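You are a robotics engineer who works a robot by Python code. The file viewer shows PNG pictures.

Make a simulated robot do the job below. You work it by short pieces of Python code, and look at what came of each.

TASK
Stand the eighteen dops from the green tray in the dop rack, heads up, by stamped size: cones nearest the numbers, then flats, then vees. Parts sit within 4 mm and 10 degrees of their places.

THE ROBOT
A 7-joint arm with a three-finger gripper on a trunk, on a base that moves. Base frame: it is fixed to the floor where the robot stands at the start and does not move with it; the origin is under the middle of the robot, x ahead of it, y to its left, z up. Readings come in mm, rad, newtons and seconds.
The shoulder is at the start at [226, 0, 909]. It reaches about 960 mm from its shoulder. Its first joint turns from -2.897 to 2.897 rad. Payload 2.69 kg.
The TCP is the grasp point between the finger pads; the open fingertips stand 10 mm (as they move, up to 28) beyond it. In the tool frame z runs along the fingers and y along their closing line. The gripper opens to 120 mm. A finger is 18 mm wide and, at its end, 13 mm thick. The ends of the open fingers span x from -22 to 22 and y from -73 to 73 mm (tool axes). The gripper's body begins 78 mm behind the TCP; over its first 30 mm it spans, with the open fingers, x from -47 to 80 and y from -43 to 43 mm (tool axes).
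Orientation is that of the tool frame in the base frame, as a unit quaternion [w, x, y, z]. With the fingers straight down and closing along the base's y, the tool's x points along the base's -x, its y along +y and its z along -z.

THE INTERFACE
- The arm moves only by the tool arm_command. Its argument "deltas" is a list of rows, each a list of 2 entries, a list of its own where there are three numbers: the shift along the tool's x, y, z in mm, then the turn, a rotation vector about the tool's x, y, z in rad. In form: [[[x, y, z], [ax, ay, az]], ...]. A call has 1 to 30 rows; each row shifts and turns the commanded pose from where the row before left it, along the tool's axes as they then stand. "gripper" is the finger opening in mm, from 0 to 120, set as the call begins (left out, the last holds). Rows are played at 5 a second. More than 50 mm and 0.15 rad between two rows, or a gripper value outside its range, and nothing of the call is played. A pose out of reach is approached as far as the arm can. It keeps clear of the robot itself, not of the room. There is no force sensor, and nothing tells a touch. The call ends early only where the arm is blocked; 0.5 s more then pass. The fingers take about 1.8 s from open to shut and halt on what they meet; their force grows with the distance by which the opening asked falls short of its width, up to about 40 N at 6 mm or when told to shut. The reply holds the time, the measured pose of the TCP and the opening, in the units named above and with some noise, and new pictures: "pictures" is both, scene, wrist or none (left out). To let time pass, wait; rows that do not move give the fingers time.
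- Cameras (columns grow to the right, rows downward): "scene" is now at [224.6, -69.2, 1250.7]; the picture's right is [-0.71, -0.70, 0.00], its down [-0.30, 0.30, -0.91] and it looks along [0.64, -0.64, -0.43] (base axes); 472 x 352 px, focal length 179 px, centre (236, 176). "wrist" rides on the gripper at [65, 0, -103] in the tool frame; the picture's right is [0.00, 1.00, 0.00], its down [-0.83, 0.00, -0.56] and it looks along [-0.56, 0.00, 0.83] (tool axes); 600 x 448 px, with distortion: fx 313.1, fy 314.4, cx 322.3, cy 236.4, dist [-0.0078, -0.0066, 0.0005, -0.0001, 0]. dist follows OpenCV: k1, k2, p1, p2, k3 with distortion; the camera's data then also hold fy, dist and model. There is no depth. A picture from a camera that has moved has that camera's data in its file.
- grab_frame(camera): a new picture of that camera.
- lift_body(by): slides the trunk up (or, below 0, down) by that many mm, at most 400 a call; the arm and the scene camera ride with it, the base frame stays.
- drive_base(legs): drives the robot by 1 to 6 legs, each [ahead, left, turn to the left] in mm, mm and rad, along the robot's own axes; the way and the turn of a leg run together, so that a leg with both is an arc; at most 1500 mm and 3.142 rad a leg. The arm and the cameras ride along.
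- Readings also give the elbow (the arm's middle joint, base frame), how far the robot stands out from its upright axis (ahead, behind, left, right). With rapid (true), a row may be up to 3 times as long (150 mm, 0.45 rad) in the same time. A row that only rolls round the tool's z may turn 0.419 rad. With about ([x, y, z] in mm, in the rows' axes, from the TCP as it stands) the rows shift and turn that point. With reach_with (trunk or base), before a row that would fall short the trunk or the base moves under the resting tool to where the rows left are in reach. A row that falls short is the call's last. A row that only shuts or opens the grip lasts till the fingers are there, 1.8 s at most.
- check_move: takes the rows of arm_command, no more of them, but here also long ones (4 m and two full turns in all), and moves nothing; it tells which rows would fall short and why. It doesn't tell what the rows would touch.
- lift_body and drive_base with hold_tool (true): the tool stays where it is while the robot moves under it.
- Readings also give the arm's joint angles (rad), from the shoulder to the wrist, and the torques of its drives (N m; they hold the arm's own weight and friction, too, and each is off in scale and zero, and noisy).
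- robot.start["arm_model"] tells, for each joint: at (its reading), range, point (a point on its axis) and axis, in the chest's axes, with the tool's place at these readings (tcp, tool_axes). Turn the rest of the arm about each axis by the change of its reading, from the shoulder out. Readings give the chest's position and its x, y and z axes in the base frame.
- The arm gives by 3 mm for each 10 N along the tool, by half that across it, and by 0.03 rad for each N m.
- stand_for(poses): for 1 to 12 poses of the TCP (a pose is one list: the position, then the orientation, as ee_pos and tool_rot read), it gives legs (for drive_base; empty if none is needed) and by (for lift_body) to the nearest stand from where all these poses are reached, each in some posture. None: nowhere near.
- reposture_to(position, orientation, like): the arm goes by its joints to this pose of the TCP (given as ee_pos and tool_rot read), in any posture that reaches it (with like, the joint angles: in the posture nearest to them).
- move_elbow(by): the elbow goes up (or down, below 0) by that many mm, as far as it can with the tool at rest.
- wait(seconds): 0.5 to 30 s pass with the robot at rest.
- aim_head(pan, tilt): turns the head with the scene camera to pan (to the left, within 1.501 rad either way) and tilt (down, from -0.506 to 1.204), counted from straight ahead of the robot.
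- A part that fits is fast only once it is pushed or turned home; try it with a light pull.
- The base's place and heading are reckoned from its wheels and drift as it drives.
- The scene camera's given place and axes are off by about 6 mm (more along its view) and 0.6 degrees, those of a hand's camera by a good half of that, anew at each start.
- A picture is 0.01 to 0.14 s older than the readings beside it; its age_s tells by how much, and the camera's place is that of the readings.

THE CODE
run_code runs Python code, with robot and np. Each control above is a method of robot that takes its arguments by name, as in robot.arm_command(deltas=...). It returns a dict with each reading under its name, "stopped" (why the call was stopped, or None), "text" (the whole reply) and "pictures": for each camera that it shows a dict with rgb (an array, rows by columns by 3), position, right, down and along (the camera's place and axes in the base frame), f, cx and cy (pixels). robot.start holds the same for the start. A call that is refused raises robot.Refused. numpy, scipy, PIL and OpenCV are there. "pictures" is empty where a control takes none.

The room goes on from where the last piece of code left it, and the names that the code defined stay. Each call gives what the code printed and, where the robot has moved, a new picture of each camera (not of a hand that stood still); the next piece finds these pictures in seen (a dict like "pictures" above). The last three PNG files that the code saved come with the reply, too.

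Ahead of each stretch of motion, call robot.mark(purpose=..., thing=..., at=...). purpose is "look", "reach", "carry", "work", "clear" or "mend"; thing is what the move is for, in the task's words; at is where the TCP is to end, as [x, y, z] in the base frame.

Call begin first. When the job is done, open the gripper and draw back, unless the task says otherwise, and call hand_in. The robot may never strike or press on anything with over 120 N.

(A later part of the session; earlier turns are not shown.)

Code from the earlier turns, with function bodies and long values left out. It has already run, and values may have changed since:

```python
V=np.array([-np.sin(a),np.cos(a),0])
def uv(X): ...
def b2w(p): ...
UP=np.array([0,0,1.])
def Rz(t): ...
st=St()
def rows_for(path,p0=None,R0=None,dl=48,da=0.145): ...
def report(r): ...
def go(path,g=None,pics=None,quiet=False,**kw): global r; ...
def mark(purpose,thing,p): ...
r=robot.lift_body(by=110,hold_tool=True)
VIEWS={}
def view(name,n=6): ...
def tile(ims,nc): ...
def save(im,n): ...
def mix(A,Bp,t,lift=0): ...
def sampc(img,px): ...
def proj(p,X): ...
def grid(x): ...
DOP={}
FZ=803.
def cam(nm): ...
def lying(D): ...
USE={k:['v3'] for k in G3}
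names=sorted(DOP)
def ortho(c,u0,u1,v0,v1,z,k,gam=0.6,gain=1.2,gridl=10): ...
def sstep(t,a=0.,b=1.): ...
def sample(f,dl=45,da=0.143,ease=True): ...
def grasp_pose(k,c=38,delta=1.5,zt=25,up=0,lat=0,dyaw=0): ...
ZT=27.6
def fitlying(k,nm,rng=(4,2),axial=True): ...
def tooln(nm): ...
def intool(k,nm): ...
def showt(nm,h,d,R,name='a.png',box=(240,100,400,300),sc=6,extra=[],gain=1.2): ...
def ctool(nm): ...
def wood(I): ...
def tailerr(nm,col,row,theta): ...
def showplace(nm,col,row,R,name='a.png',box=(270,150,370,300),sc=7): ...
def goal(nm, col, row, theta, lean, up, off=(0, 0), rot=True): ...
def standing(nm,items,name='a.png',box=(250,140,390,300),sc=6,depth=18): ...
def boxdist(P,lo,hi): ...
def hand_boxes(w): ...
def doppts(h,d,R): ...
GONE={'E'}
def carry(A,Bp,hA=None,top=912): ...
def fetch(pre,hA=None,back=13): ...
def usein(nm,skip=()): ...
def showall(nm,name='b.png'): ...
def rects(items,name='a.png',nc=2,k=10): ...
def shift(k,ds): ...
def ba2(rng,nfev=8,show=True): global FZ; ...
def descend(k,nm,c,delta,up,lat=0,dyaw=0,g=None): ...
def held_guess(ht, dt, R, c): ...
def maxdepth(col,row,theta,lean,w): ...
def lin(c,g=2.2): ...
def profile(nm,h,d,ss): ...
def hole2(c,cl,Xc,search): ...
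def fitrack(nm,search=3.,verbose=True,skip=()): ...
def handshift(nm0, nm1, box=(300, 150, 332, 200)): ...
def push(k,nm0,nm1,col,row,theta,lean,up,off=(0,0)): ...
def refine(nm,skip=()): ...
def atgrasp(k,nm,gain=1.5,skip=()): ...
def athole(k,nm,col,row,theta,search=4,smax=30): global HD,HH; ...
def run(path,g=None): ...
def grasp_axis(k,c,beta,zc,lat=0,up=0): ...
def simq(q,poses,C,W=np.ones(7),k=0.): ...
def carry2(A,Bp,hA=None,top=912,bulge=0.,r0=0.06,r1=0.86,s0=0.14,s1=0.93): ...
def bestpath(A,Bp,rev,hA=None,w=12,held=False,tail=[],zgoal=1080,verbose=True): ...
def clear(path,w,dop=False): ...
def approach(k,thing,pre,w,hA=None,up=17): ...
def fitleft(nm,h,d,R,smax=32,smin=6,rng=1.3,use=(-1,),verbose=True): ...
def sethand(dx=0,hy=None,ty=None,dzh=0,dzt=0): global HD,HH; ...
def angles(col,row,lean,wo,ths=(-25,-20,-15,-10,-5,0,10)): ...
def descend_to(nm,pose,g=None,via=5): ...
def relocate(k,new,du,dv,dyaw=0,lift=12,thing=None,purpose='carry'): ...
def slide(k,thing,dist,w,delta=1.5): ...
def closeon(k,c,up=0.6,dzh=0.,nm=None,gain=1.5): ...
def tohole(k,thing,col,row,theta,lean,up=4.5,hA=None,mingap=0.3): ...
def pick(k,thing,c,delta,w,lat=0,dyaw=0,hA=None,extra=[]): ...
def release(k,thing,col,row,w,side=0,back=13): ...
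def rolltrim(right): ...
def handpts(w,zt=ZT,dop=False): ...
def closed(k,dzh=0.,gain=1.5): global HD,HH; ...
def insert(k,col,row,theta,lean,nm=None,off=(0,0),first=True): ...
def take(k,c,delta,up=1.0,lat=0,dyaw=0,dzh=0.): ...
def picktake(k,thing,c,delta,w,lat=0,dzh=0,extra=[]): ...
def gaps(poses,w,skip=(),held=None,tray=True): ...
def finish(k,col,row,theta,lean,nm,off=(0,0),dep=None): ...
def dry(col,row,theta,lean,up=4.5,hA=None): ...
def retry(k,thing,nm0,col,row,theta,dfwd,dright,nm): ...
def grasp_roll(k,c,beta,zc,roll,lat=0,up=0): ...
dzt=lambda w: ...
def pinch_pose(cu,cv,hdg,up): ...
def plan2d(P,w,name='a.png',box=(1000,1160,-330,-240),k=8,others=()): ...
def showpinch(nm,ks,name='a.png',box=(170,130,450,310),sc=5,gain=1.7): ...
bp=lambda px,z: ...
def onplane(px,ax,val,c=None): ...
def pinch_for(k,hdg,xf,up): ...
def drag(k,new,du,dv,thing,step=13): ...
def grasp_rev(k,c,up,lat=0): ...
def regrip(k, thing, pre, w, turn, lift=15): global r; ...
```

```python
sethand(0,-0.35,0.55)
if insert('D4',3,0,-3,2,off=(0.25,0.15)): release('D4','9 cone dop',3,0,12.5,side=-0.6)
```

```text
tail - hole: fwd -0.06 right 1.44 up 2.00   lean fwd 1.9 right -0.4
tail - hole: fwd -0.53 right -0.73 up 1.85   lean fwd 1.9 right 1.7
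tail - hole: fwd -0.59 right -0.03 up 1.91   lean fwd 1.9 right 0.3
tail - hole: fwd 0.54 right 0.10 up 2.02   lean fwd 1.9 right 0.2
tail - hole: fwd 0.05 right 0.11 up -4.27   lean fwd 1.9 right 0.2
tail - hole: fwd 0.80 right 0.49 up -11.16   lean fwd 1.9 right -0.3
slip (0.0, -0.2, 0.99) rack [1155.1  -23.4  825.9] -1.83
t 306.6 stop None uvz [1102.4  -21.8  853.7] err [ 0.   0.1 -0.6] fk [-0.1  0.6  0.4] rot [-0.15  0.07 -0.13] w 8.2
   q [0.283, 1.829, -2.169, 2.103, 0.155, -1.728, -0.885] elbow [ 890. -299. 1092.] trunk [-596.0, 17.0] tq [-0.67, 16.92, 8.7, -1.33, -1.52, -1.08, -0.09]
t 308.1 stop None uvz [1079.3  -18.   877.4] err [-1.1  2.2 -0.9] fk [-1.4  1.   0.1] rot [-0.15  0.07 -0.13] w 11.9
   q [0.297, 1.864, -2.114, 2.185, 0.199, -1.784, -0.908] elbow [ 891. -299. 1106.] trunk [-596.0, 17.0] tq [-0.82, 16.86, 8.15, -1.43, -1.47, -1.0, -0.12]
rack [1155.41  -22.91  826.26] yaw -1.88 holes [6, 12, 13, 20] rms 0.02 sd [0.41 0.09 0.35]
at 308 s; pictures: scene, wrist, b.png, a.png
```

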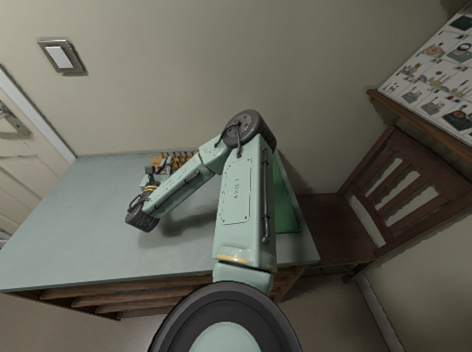

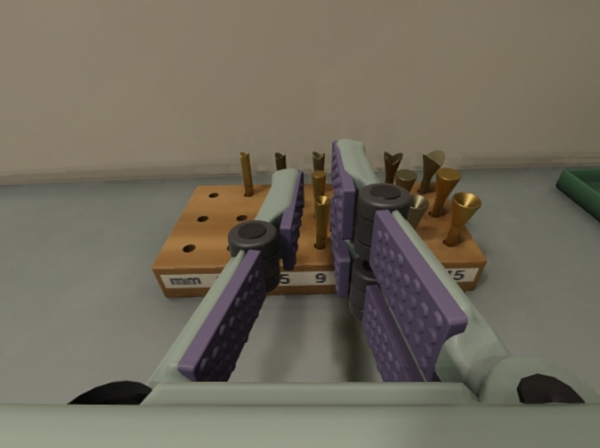

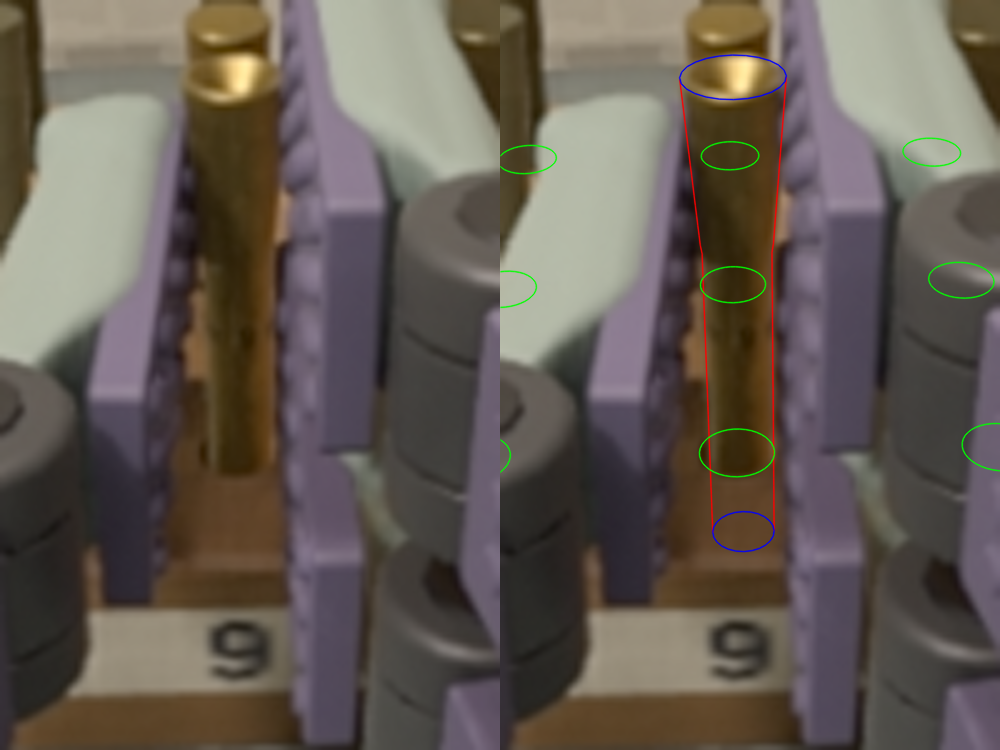

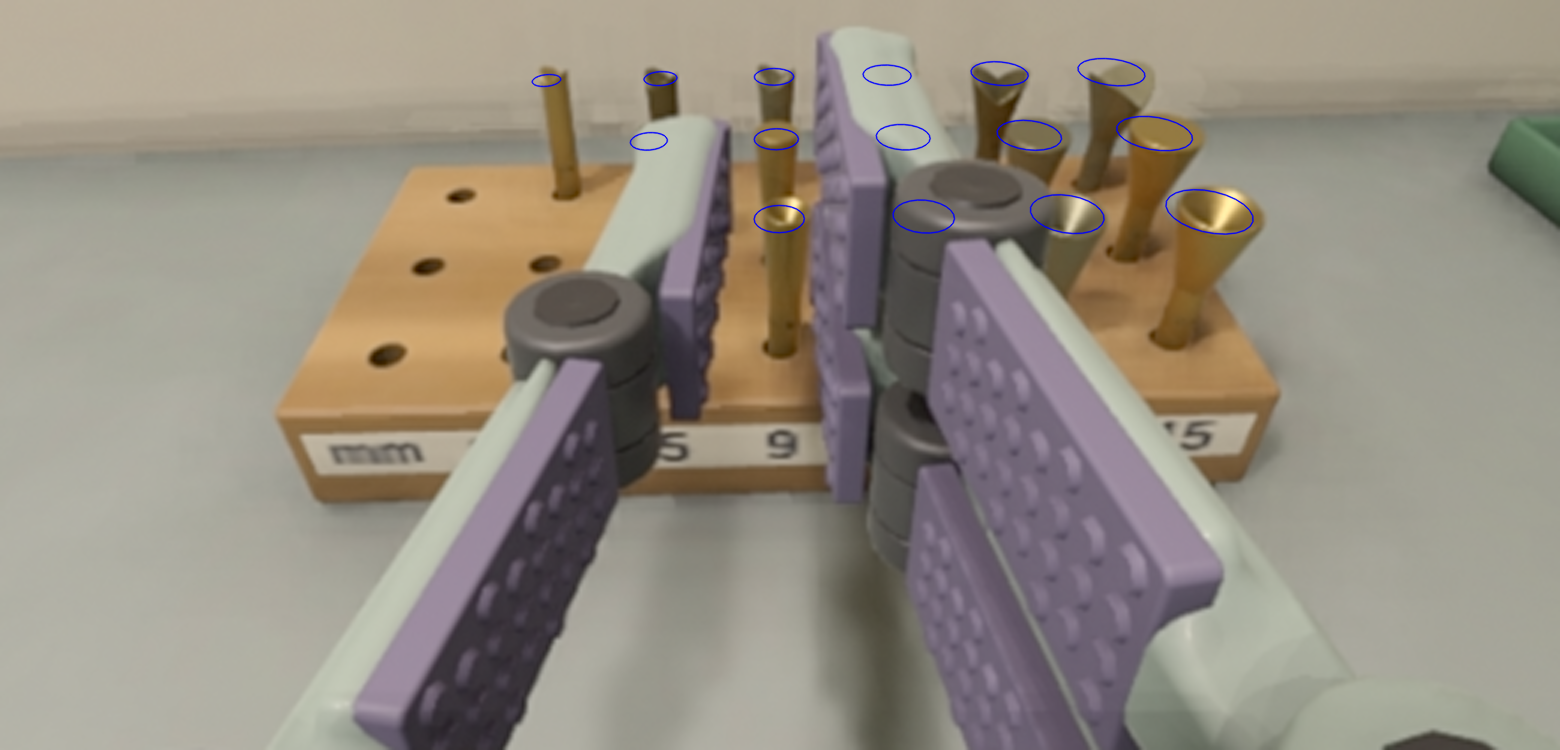

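```python
h,d=lying(DOP['C']);DOP['C2']=dict(h=h-50*d,yaw=DOP['C']['yaw']+np.pi,R=3.175,dz=0,dg=0)
nm=approach('C','6.4 flat dop',pinch_pose(1125,-276.3,-90,17),44,up=10);del DOP['C2']
refine(nm);showpinch(nm,['C'],box=(170,130,450,310));save(ortho(cam(nm),1070,1160,-290,-240,FZ+3.2,10,gain=1.6),'c.png');h,d=lying(DOP['C']);print(uv(h),uv(h-50*d))
```

```text
path: bulge 0 (0.06, 0.86, 0.14, 0.93) rows 17 elbow z 1052..1127 end 1052 joint margin 0.23 [ 0.82  1.66 -1.51  1.45  1.65 -1.65 -0.92]
lowest z: mid 865 end [867. 857. 837. 819.]  max u 1179
{'C': 10.6, 'C2': 10.7, 'wallL': 3.6}
t 312.0 stop None uvz [1125.4 -277.5  847.3] err [ 0.4 -1.2  0.4] fk [ 0.1  0.2 -0.1] rot [ 0.03 -0.25 -0.08] w 44.5
   q [0.82, 1.655, -1.503, 1.449, 1.649, -1.646, -0.923] elbow [ 821. -464. 1053.] trunk [-596.0, 17.0] tq [0.25, 20.53, 10.81, -0.12, -0.06, -0.03, -0.07]
landmarks IC
FZ 802.32 he [-3.81  1.29  0.97] [-0.01  0.48 -0.23]
view fix [ 0.19  0.1  -0.05]
hand at [1125.4 -276.6  847. ] tips above floor 17.1 tilt [-0.23 -0.02] {'C': -3.2, 'wallL': 1.7}
[[1086.139 -259.604  805.537]] [[1135.962 -255.397  805.522]]
at 312 s; pictures: scene, wrist, a.png, c.png
```

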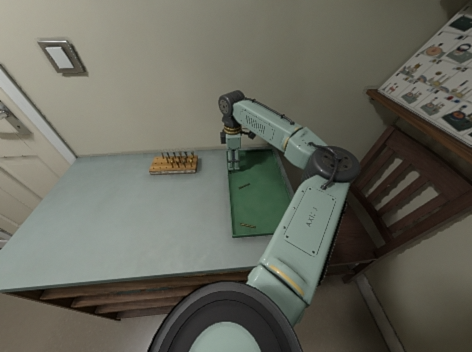

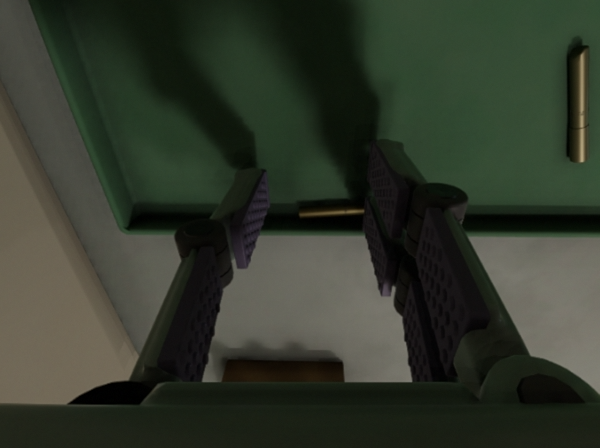

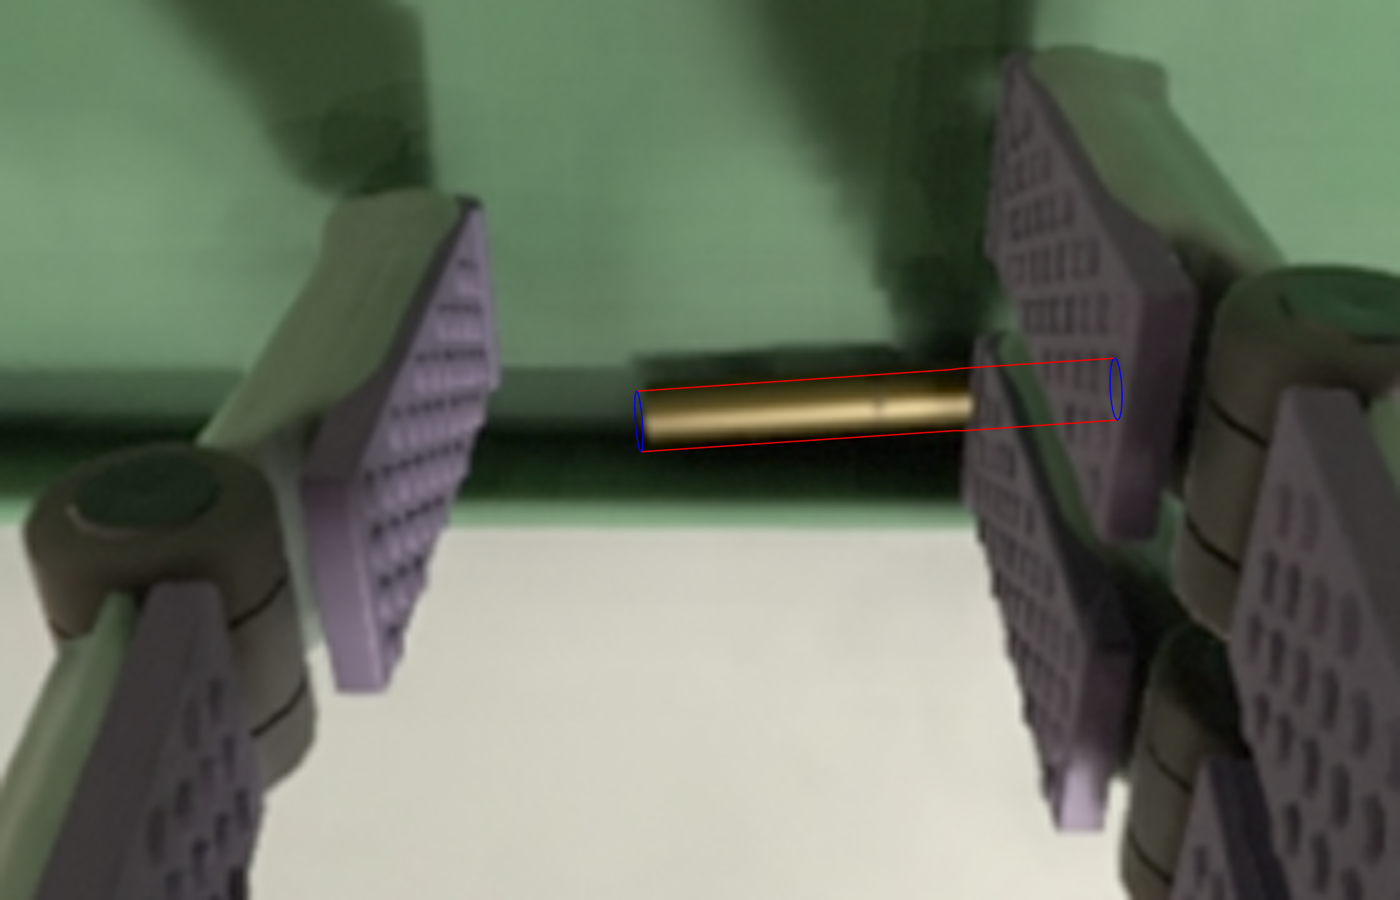

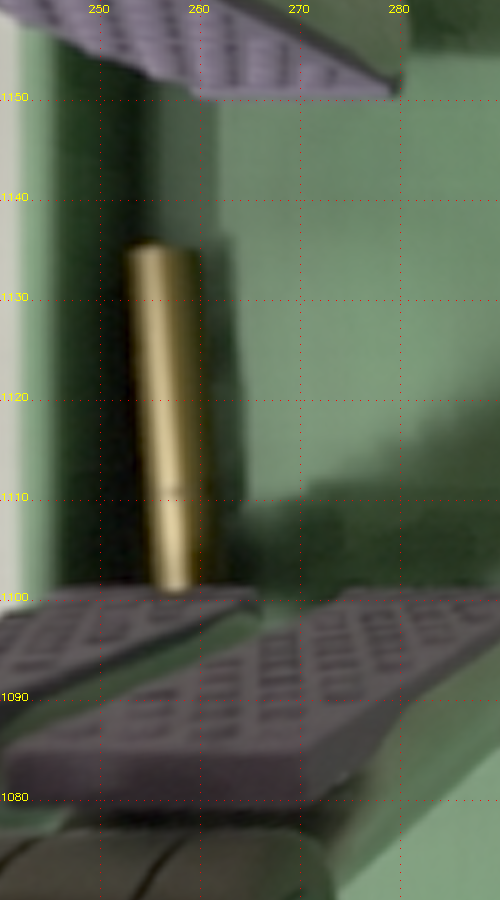

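```python
mark('work','6.4 flat dop',st.p+b2w([0,-8,-11]))
tq0=np.array(r[[k for k in r if 'torq' in k][0]]);go([(st.p+b2w([0,0.7,-6]),st.R),(st.p+b2w([0,0.7,-11.6]),st.R)]);view('C_a1',8);usein('C_a1');ba2(3,show=False);showpinch('C_a1',['C'])
```

```text
t 312.6 stop None uvz [1126.2 -276.9  838.8] err [ 1.2 -1.3  3.5] fk [ 0.4 -1.5  2.7] rot [ 0.13 -0.19 -0.08] w 44.5
   q [0.822, 1.641, -1.51, 1.452, 1.635, -1.637, -0.923] elbow [ 821. -467. 1046.] trunk [-596.0, 17.0] tq [-0.08, 18.45, 8.58, -0.27, -0.08, 0.09, -0.11]
landmarks C
hand at [1125.8 -277.   838.4] tips above floor 8.5 tilt [-0.18 -0.1 ] {'C': -3.2, 'wallL': 2.1}
at 313 s; pictures: scene, wrist, a.png
```

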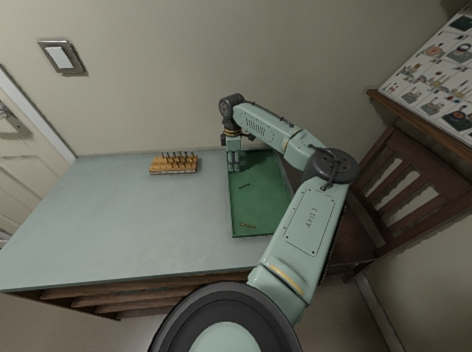

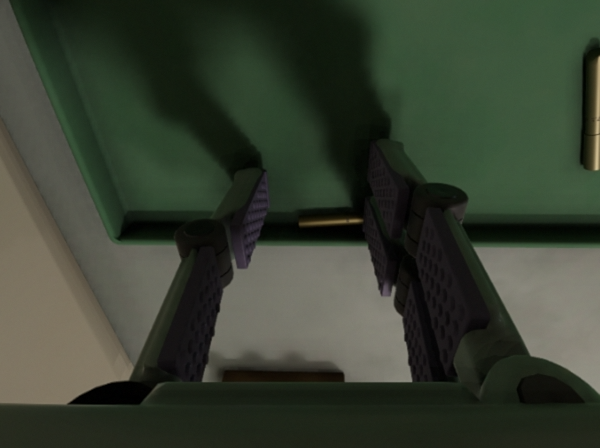

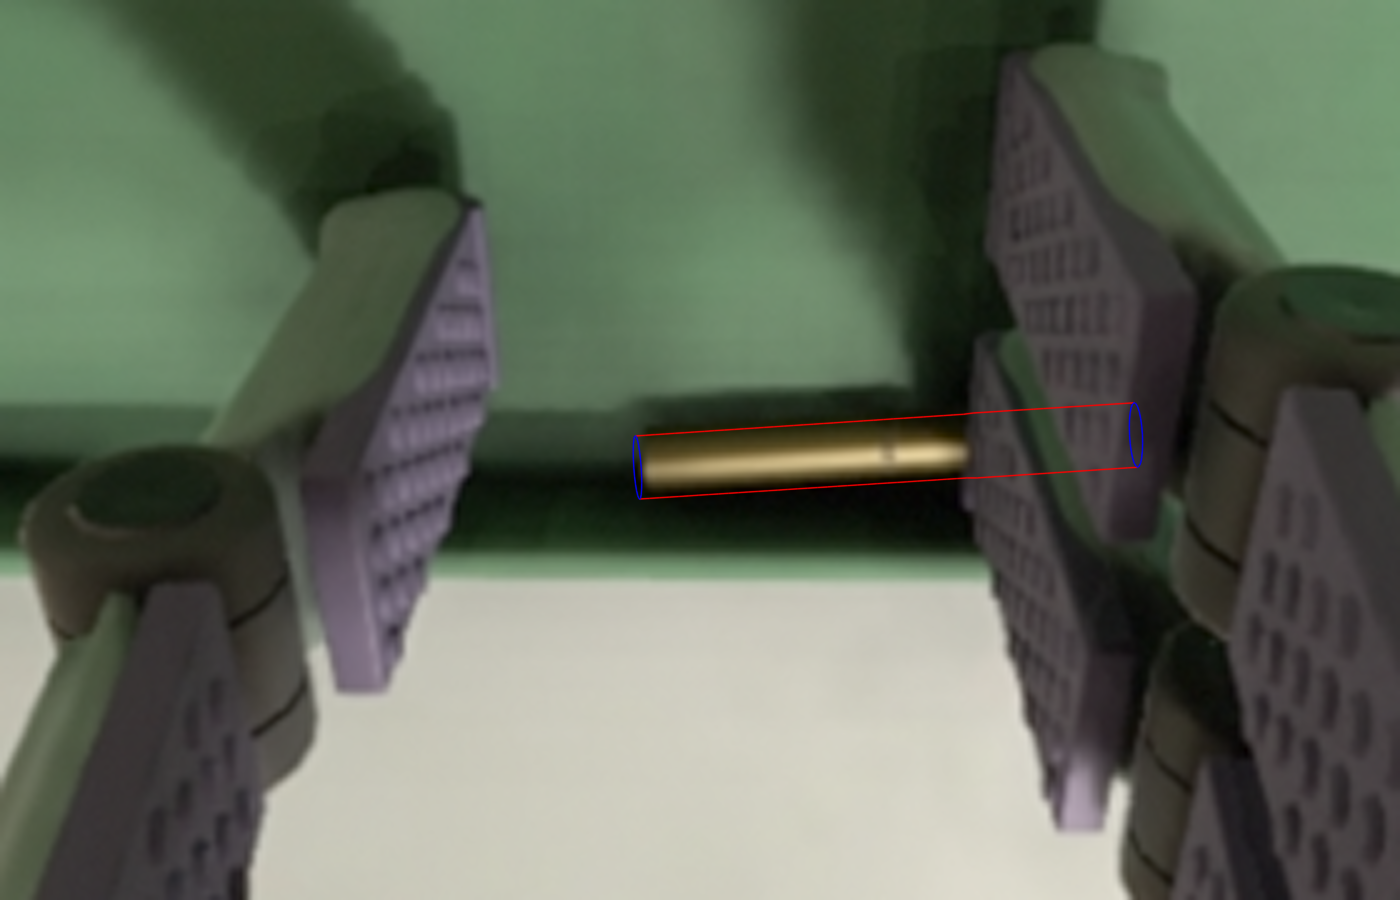

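```python
def lookC(nm,k='C',pic='a.png',dv=0):
    view(nm,8);usein(nm,skip=[k]);ba2(3,show=False);USE[k]=[];DOP[k]['h']=DOP[k]['h']+V*dv;fitlying(k,nm,(6,3,2));showpinch(nm,[k],pic)
    h,d=lying(DOP[k]);pt,Rt=tooln(nm);e=uv(pt-Rt[:,0]*22)[0,1];vv=lambda u_:uv(h)[0,1]+(u_-uv(h)[0,0])*uv(d)[0,1]/uv(d)[0,0];u_=uv(pt)[0,0]
    print('edge v %.1f crest inside %.1f (pad) %.1f (back)'%(e,e-vv(u_-22.5),e-vv(u_-35)),'ends',uv(h)[0].round(1),uv(h-50*d)[0].round(1))
go([(st.p-V*3+UP*0.3,st.R),(st.p-V*6+UP*0.3,st.R)]);lookC('C_a2',dv=-2)
```

```text
t 313.5 stop None uvz [1127.2 -279.5  837.3] err [2.2 2.1 1.7] fk [-0.1  1.1  1.9] rot [-0.   -0.41 -0.08] w 44.5
   q [0.827, 1.637, -1.508, 1.447, 1.637, -1.639, -0.934] elbow [ 817. -466. 1042.] trunk [-596.0, 17.0] tq [0.11, 18.54, 7.53, -0.66, -0.11, 0.02, -0.15]
landmarks 
C edges 19 cost 2.9 head [1086.1 -261.   805.5] yaw 185.2
hand at [1126.1 -280.   837.4] tips above floor 7.5 tilt [-0.43  0.07] {'C': -3.2, 'wallL': 5.0}
edge v -258.0 crest inside 1.4 (pad) 2.6 (back) ends [1086.1 -261.   805.5] [1135.9 -256.5  805.5]
at 314 s; pictures: scene, wrist, a.png
```

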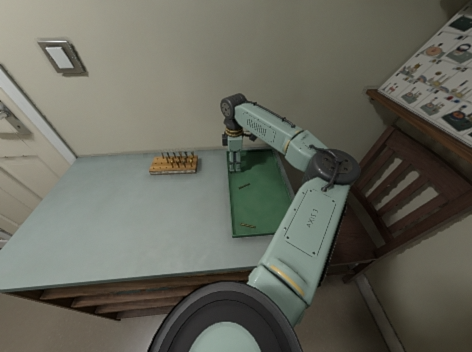

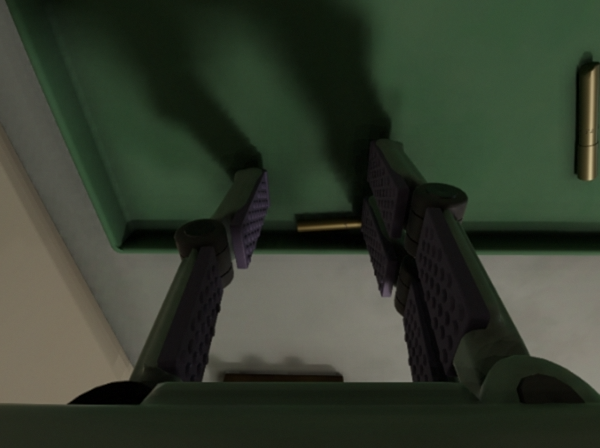

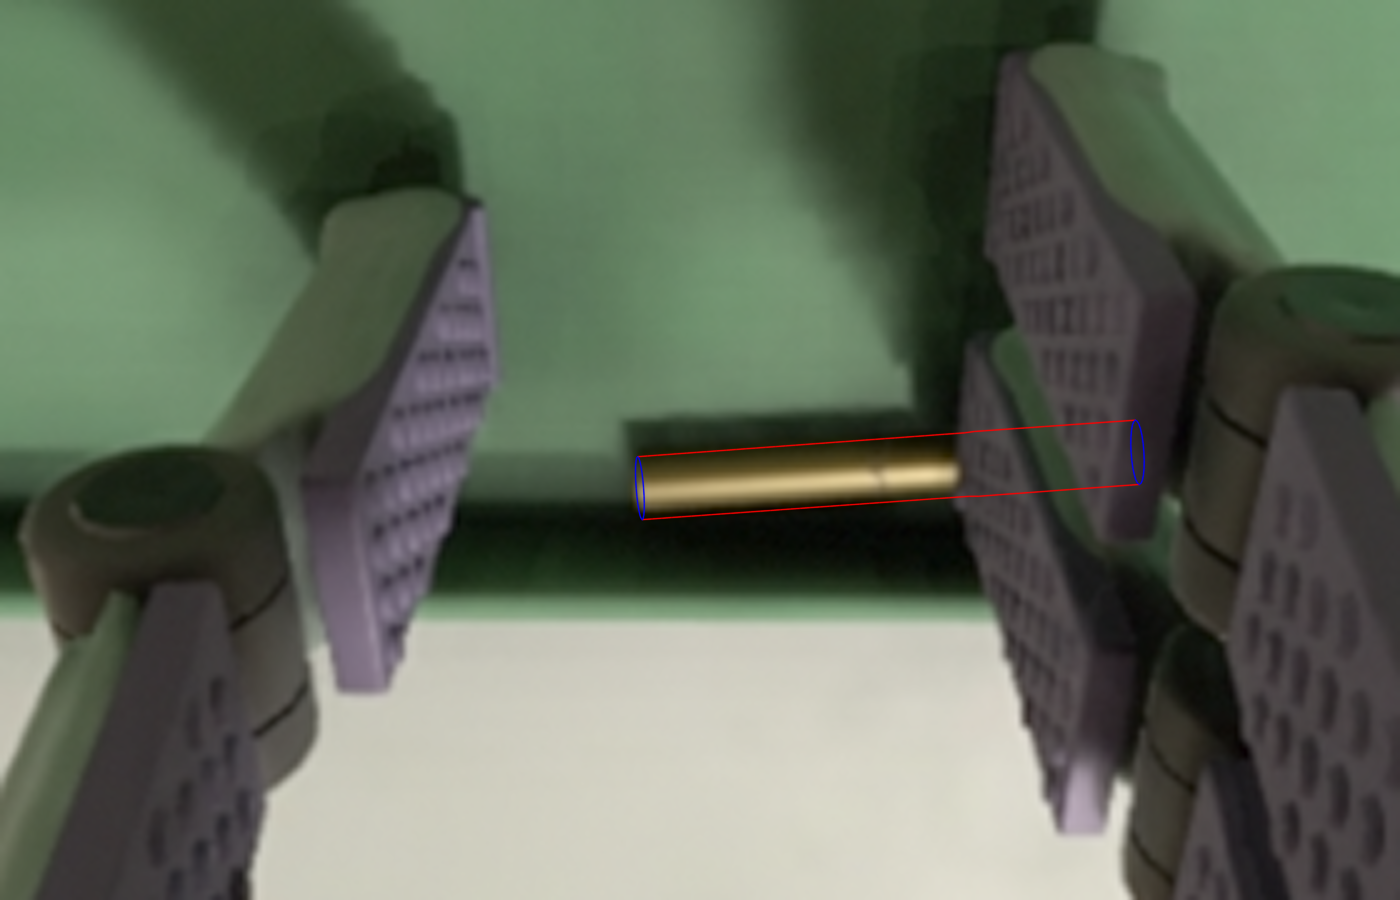

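```python
ZP=st.p[2]+0.3;at=lambda v,z:(b2w([1125,v,z]),st.R);v0=uv(st.p)[0,1];print(v0,ZP)
go([at(v0-2.4,ZP),at(v0-2.6,ZP+4.5),at(v0-2.0,ZP+6),at(-274.7,ZP+6),at(-274.7,ZP+3),at(-274.7,ZP)]);lookC('C_b1',dv=-1.5)
```

```text
-281.6000000000001 835.9241466561349
t 315.2 stop None uvz [1125.9 -275.5  838.5] err [ 0.9 -0.8  2.6] fk [ 0.1 -0.9  2.2] rot [-0.13 -0.22 -0.08] w 44.5
   q [0.819, 1.634, -1.503, 1.452, 1.628, -1.644, -0.922] elbow [ 820. -467. 1044.] trunk [-596.0, 17.0] tq [-0.98, 18.29, 8.69, 0.02, 0.03, 0.12, -0.01]
landmarks 
C edges 25 cost 4.5 head [1086.4 -264.5  805.4] yaw 185.4
hand at [1125.5 -275.6  838.3] tips above floor 8.5 tilt [-0.2   0.06] {'C': -3.2, 'wallL': 0.7}
edge v -253.6 crest inside 9.4 (pad) 10.6 (back) ends [1086.4 -264.5  805.4] [1136.2 -259.8  805.4]
at 315 s; pictures: scene, wrist, a.png
```

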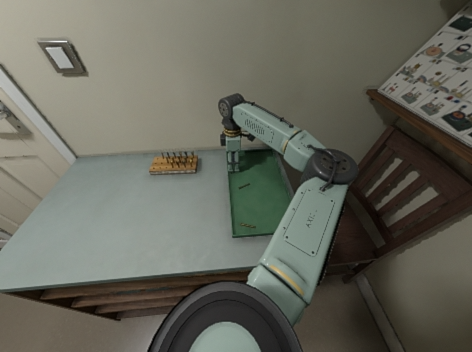

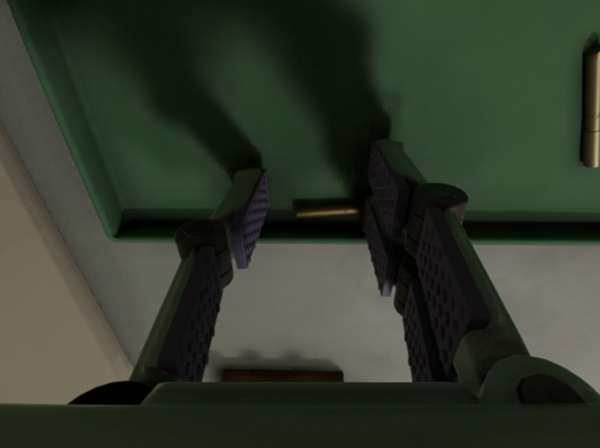

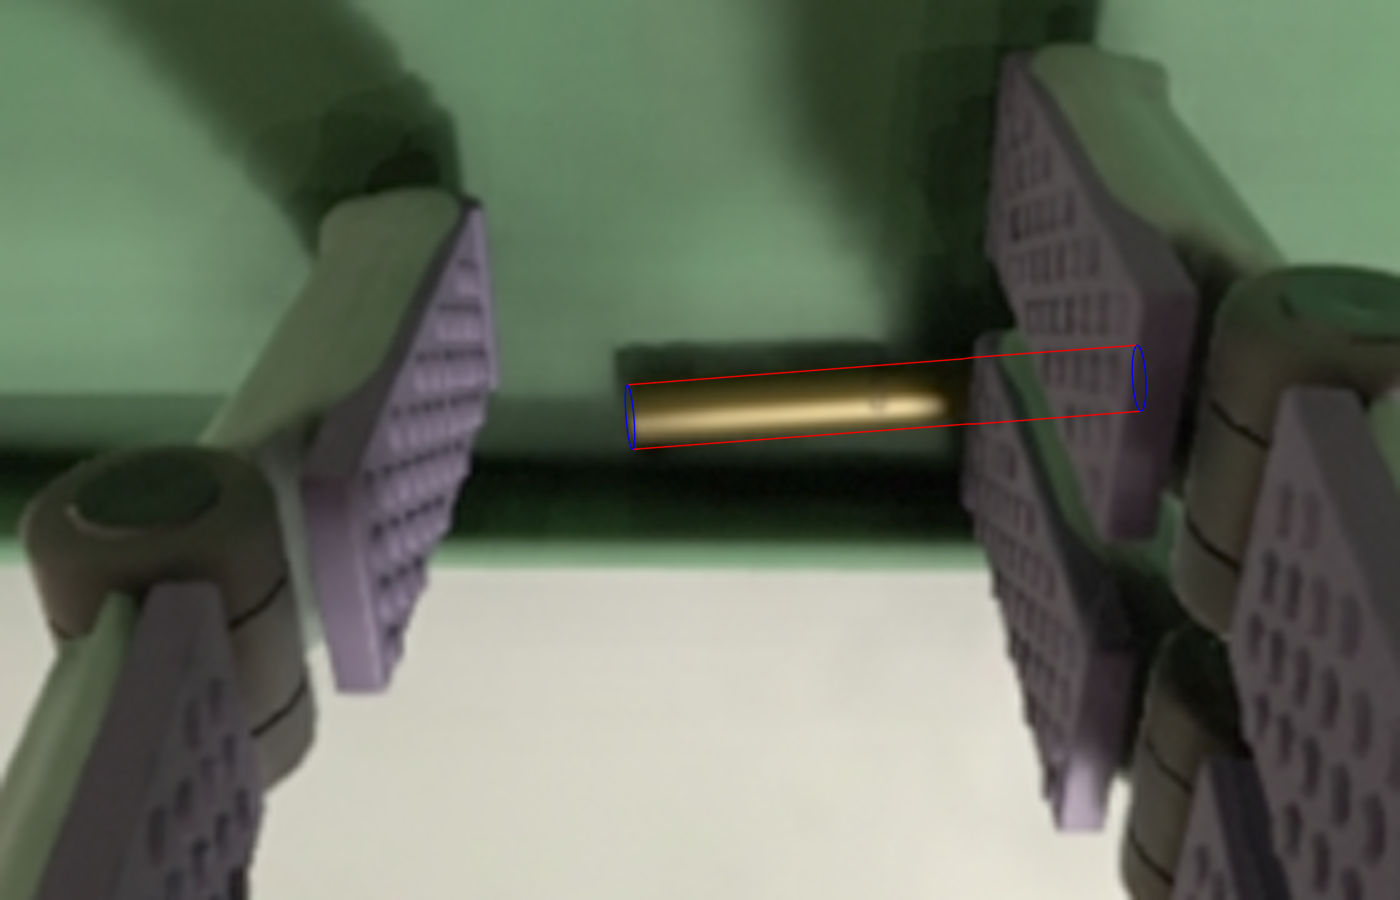

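```python
mark('work','6.4 flat dop',at(-297.5,ZP+6)[0])
go([at(-279,ZP+0.3),at(-285,ZP+0.3),at(-291,ZP+0.3),at(-294.3,ZP+0.3),at(-294.5,ZP+4.5),at(-293,ZP+6),at(-283,ZP+6),at(-283,ZP+3),at(-283,ZP),at(-287,ZP+0.3),at(-293,ZP+0.3),at(-297,ZP+0.3),at(-297.3,ZP+4.5),at(-297.3,ZP+7)]);lookC('C_c1',dv=-15)
```

```text
t 318.3 stop None uvz [1124.6 -296.8  842.9] err [-0.4  0.5 -0. ] fk [-0.7  0.9  0.7] rot [-0.03 -0.16 -0.08] w 44.5
   q [0.853, 1.642, -1.496, 1.447, 1.635, -1.651, -0.96] elbow [ 812. -475. 1046.] trunk [-596.0, 17.0] tq [-0.01, 21.06, 10.05, 0.31, 0.05, -0.08, -0.06]
landmarks I
C edges 27 cost 11.9 head [1086.5 -280.5  805.4] yaw 184.8
hand at [1124.9 -296.4  842.9] tips above floor 13.1 tilt [-0.19 -0.03] {'C': -3.2}
edge v -274.4 crest inside 4.7 (pad) 5.8 (back) ends [1086.5 -280.5  805.4] [1136.3 -276.3  805.4]
at 318 s; pictures: scene, wrist, a.png
```

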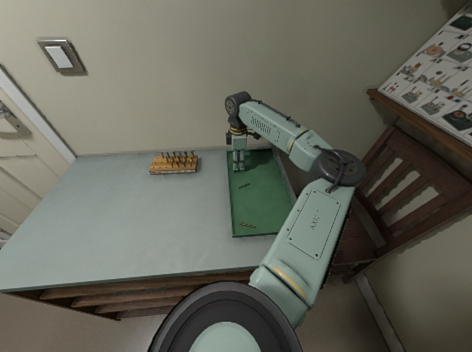

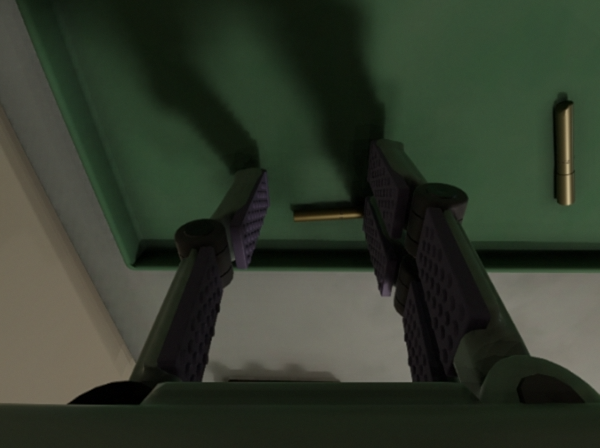

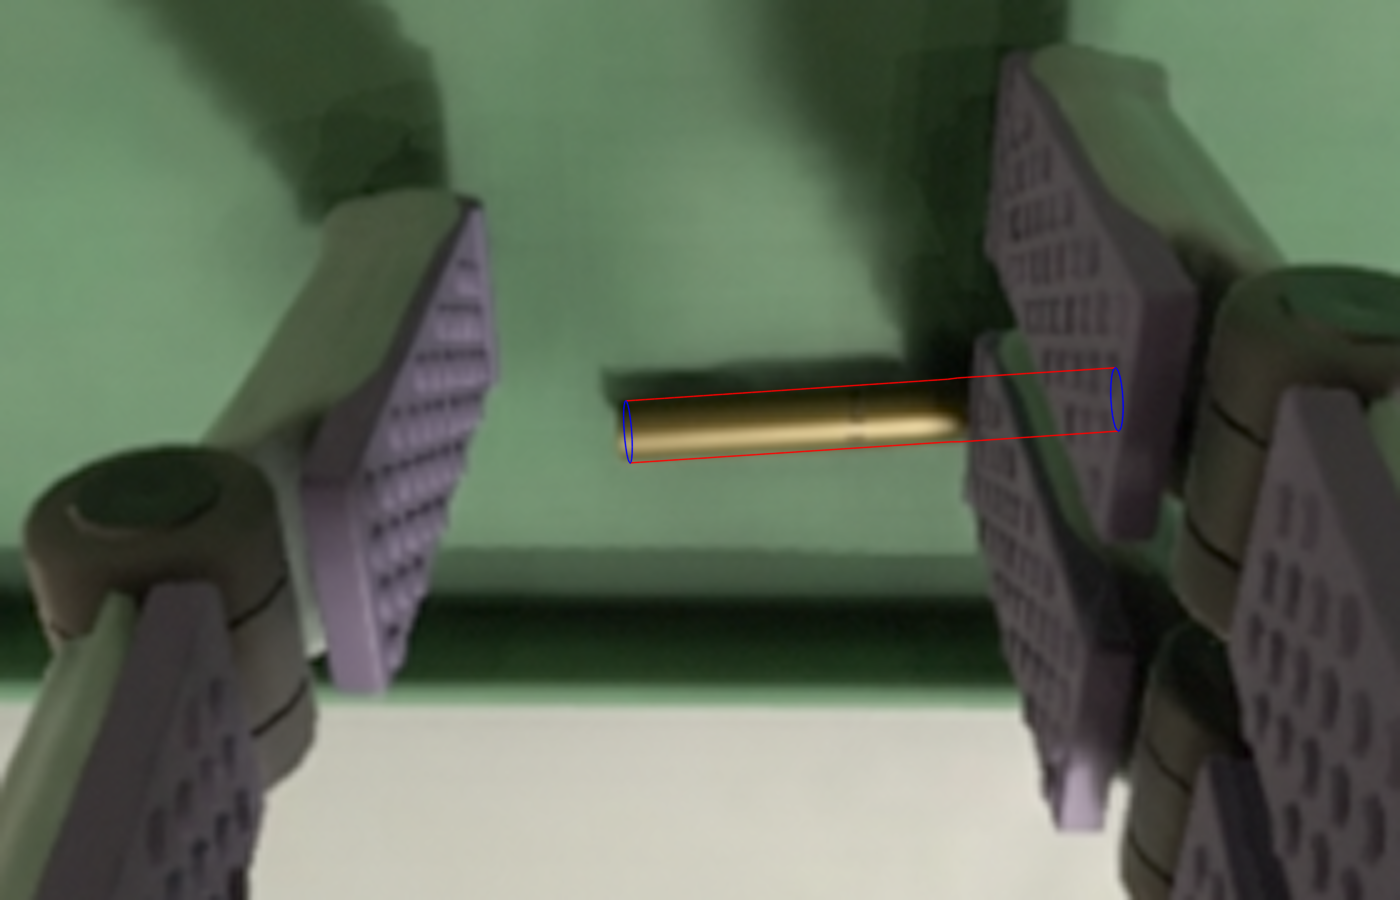

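```python
h,d=lying(DOP['C']);DOP['C2']=dict(h=h-51*d,yaw=DOP['C']['yaw']-np.pi,R=3.175,dz=0,dg=0);USE['C2']=[];names.append('C2');GONE.add('C')
P=grasp_pose('C2',38,2,ZT,17);print(gaps([grasp_pose('C2',38,2,ZT,1)],12.5))
A=(st.p,st.R);path=sample(lambda t:(A[0]+(P[0]-A[0])*sstep(t,0.1,1)+UP*5*np.sin(np.pi*min(1,t*1.0))**0.7,mix(A,P,t)[1]));print(len(path),gaps([A]+path[:3],40),gaps(path[2:],20))
mark('reach','6.4 flat dop',P[0]-UP*16);go(path,g=12.5)
nm='C2_pre';view(nm,8);usein(nm,skip=['C2']);ba2(3,show=False);fitlying('C2',nm,(5,3,2));showall(nm,'b.png');rects([('C2',nm)],'c.png')
```

```text
{'C2': 3.0, 'wallL': 4.5}
13 {'C2': 6.7} {'C2': 10.8, 'wallL': 3.8}
t 322.0 stop None uvz [1126.7 -276.9  847.3] err [ 0.4  0.3 -0.3] fk [0.5 1.2 0.2] rot [-0.04  0.27  0.24] w 12.1
   q [0.794, 1.63, -1.466, 1.408, 1.627, -1.71, -2.587] elbow [ 824. -456. 1041.] trunk [-596.0, 17.0] tq [-0.69, 21.04, 10.35, -0.63, 0.12, -0.13, -0.01]
landmarks I
C2 edges 40 cost 19.4 head [1135.7 -276.6  805.4] yaw 4.1
at 322 s; pictures: scene, wrist, b.png, c.png
```

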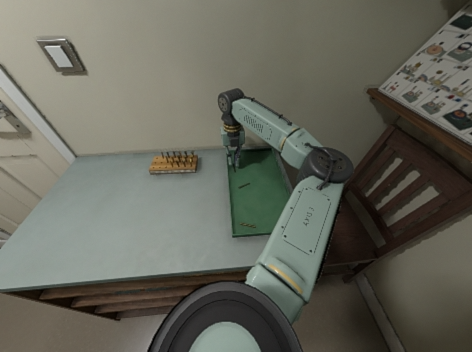

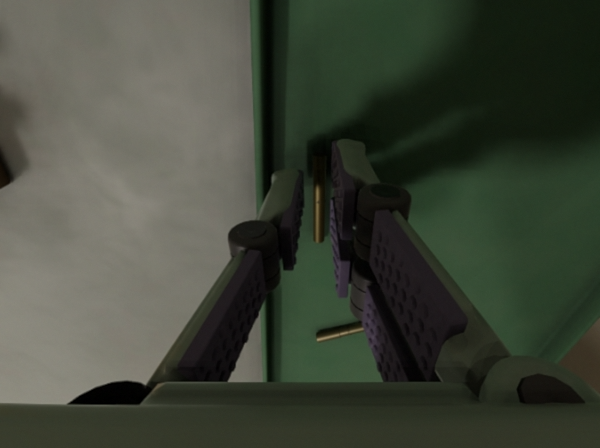

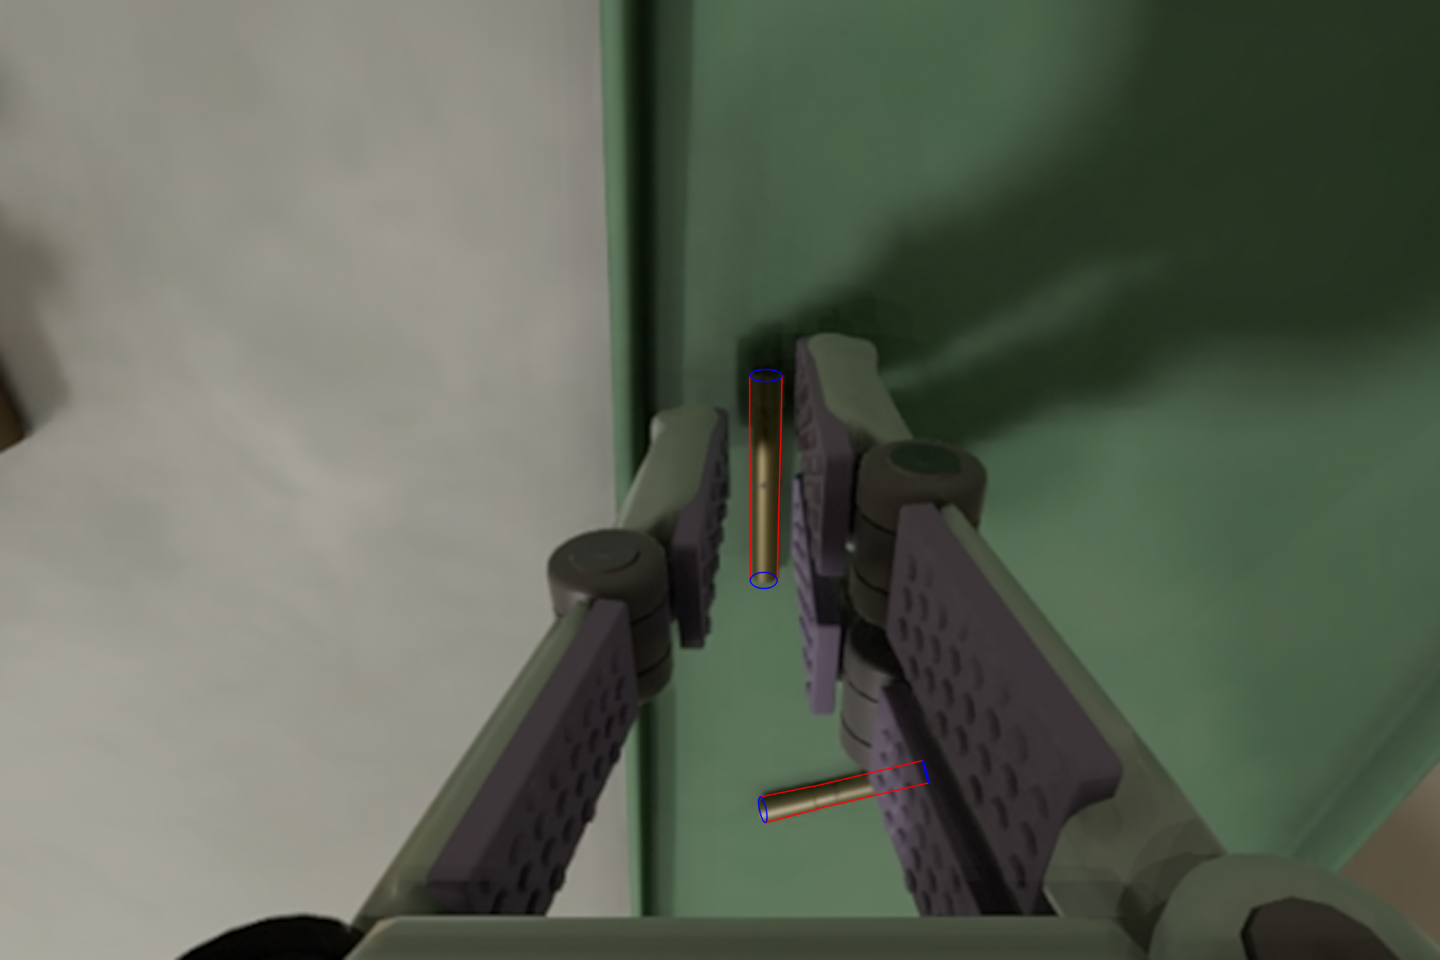

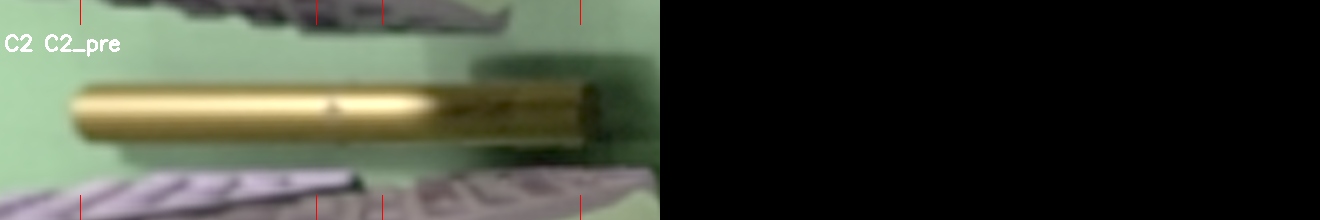

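```python
h,d=lying(DOP['C2']);DOP['C2']['h']=h+d*0.9;USE['C2']=[]
descend_to('C2_pre',grasp_pose('C2',38,2,ZT,1.0));view('C2_g',8);usein('C2_g',skip=['C2']);ba2(3,show=False);fitlying('C2','C2_g',(3,2),axial=False);ht,dt=intool('C2','C2_g');showt('C2_g',ht,dt,3.175,'b.png',box=(260,120,380,280),gain=1.8,sc=5)
if abs(ht[1])<2.5:closeon('C2',38,up=1.0,gain=1.8)
```

```text
t 322.7 stop None uvz [1126.1 -278.6  831.5] err [ 0.4 -1.4  0.5] fk [ 0.4 -0.2  1.2] rot [-0.16  0.28  0.24] w 12.0
   q [0.803, 1.604, -1.491, 1.422, 1.606, -1.681, -2.585] elbow [ 824. -461. 1036.] trunk [-596.0, 17.0] tq [0.57, 19.79, 9.38, 0.51, 0.07, -0.19, 0.05]
landmarks I
C2 edges 29 cost 14.8 head [1136.5 -275.2  805.4] yaw 6.3
in tool: head [11.25 -1.98 26.06] tail [-38.71  -0.45  27.55] tips above floor [1.32 2.63]
t 323.1 stop None uvz [1125.5 -276.3  832.3] err [-0.1 -1.2  1.6] fk [ 0.4 -0.9  1.5] rot [-0.14  0.4   0.24] w 6.3
   q [0.801, 1.604, -1.491, 1.424, 1.604, -1.681, -2.581] elbow [ 824. -461. 1036.] trunk [-596.0, 17.0] tq [-0.47, 20.4, 10.15, -0.06, 0.16, -0.02, -0.05]
landmarks I
in tool: head [11.22 -0.09 26.08] tail [-38.74   1.45  27.48] tips above floor [1.35 2.58]
hand guess [11.22 -0.02 25.93] [-38.77  -0.02  27.33]
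at 323 s; pictures: scene, wrist, b.png, a.png
```

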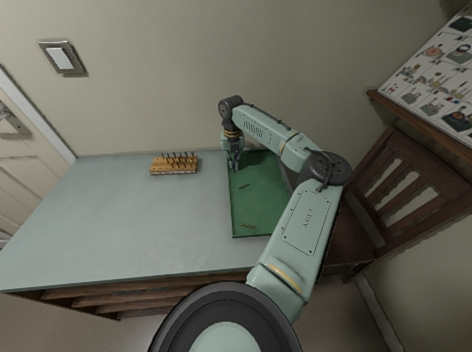

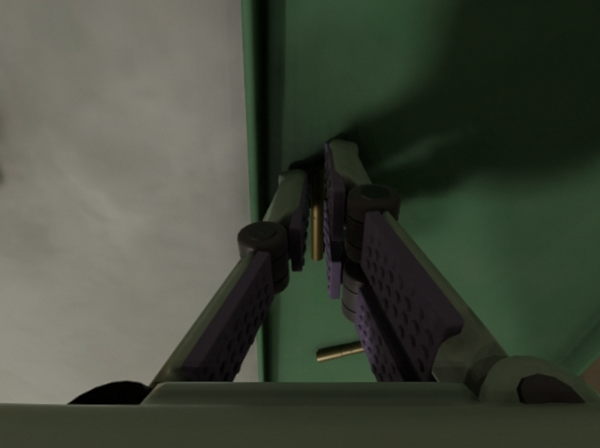

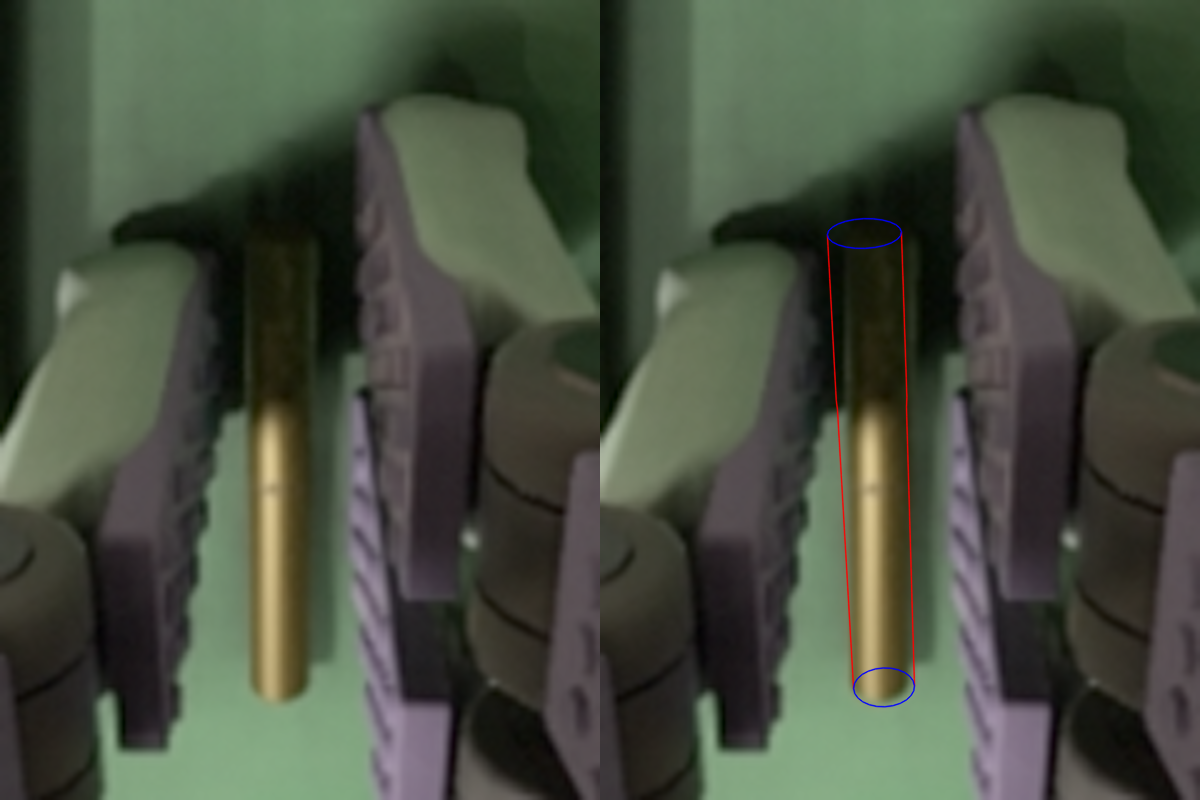

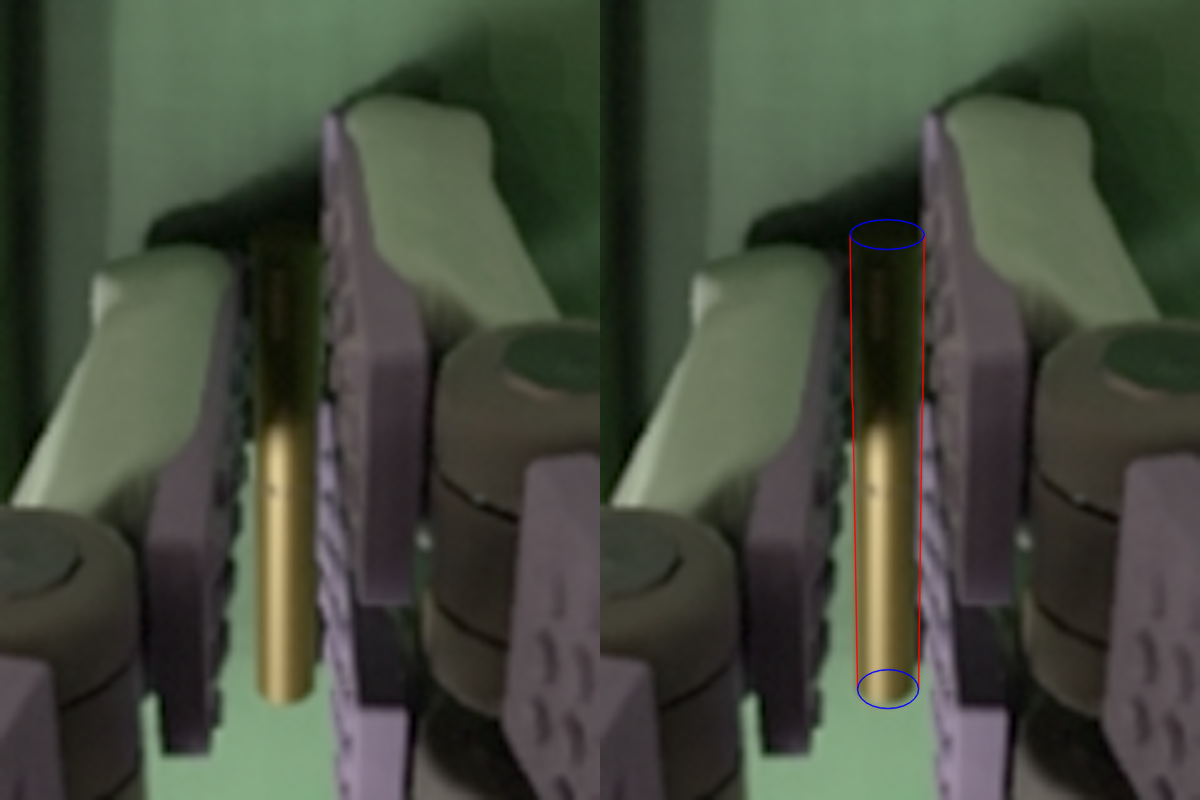

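```python
sethand(0,0,-0.15)
def rframe(rk):
    G=grid(rk);eb=(G[6]-G[0]);eb/=np.linalg.norm(eb);ea=np.cross(eb,UP);return G[10],ea,eb
def rtop(nm,k=5):
    c=cam(nm);o,ea,eb=rframe(VIEWS[nm]['rack']);A=np.arange(55,-58,-1/k);Bb=np.arange(105,-105,-1/k)
    X=o+A[:,None,None]*ea+Bb[None,:,None]*eb;I=sampc(c['rgb'],proj(c,X.reshape(-1,3)).reshape(len(A),len(Bb),2));I=np.ascontiguousarray((np.clip(I*1.3/255,0,1)**0.7*255).astype(np.uint8))
    for x in(-50,-45,45,50):I[int((55-x)*k),::6]=(255,0,0)
    for x in(-100,-95,-90,90,95,100):I[::6,int((105-x)*k)]=(255,0,0)
    return I
save(tile([rtop(n,4) for n in('B_h','F_h','M2_h','D4_h')],2),'a.png')
```

```text
at 323 s; pictures: a.png
```

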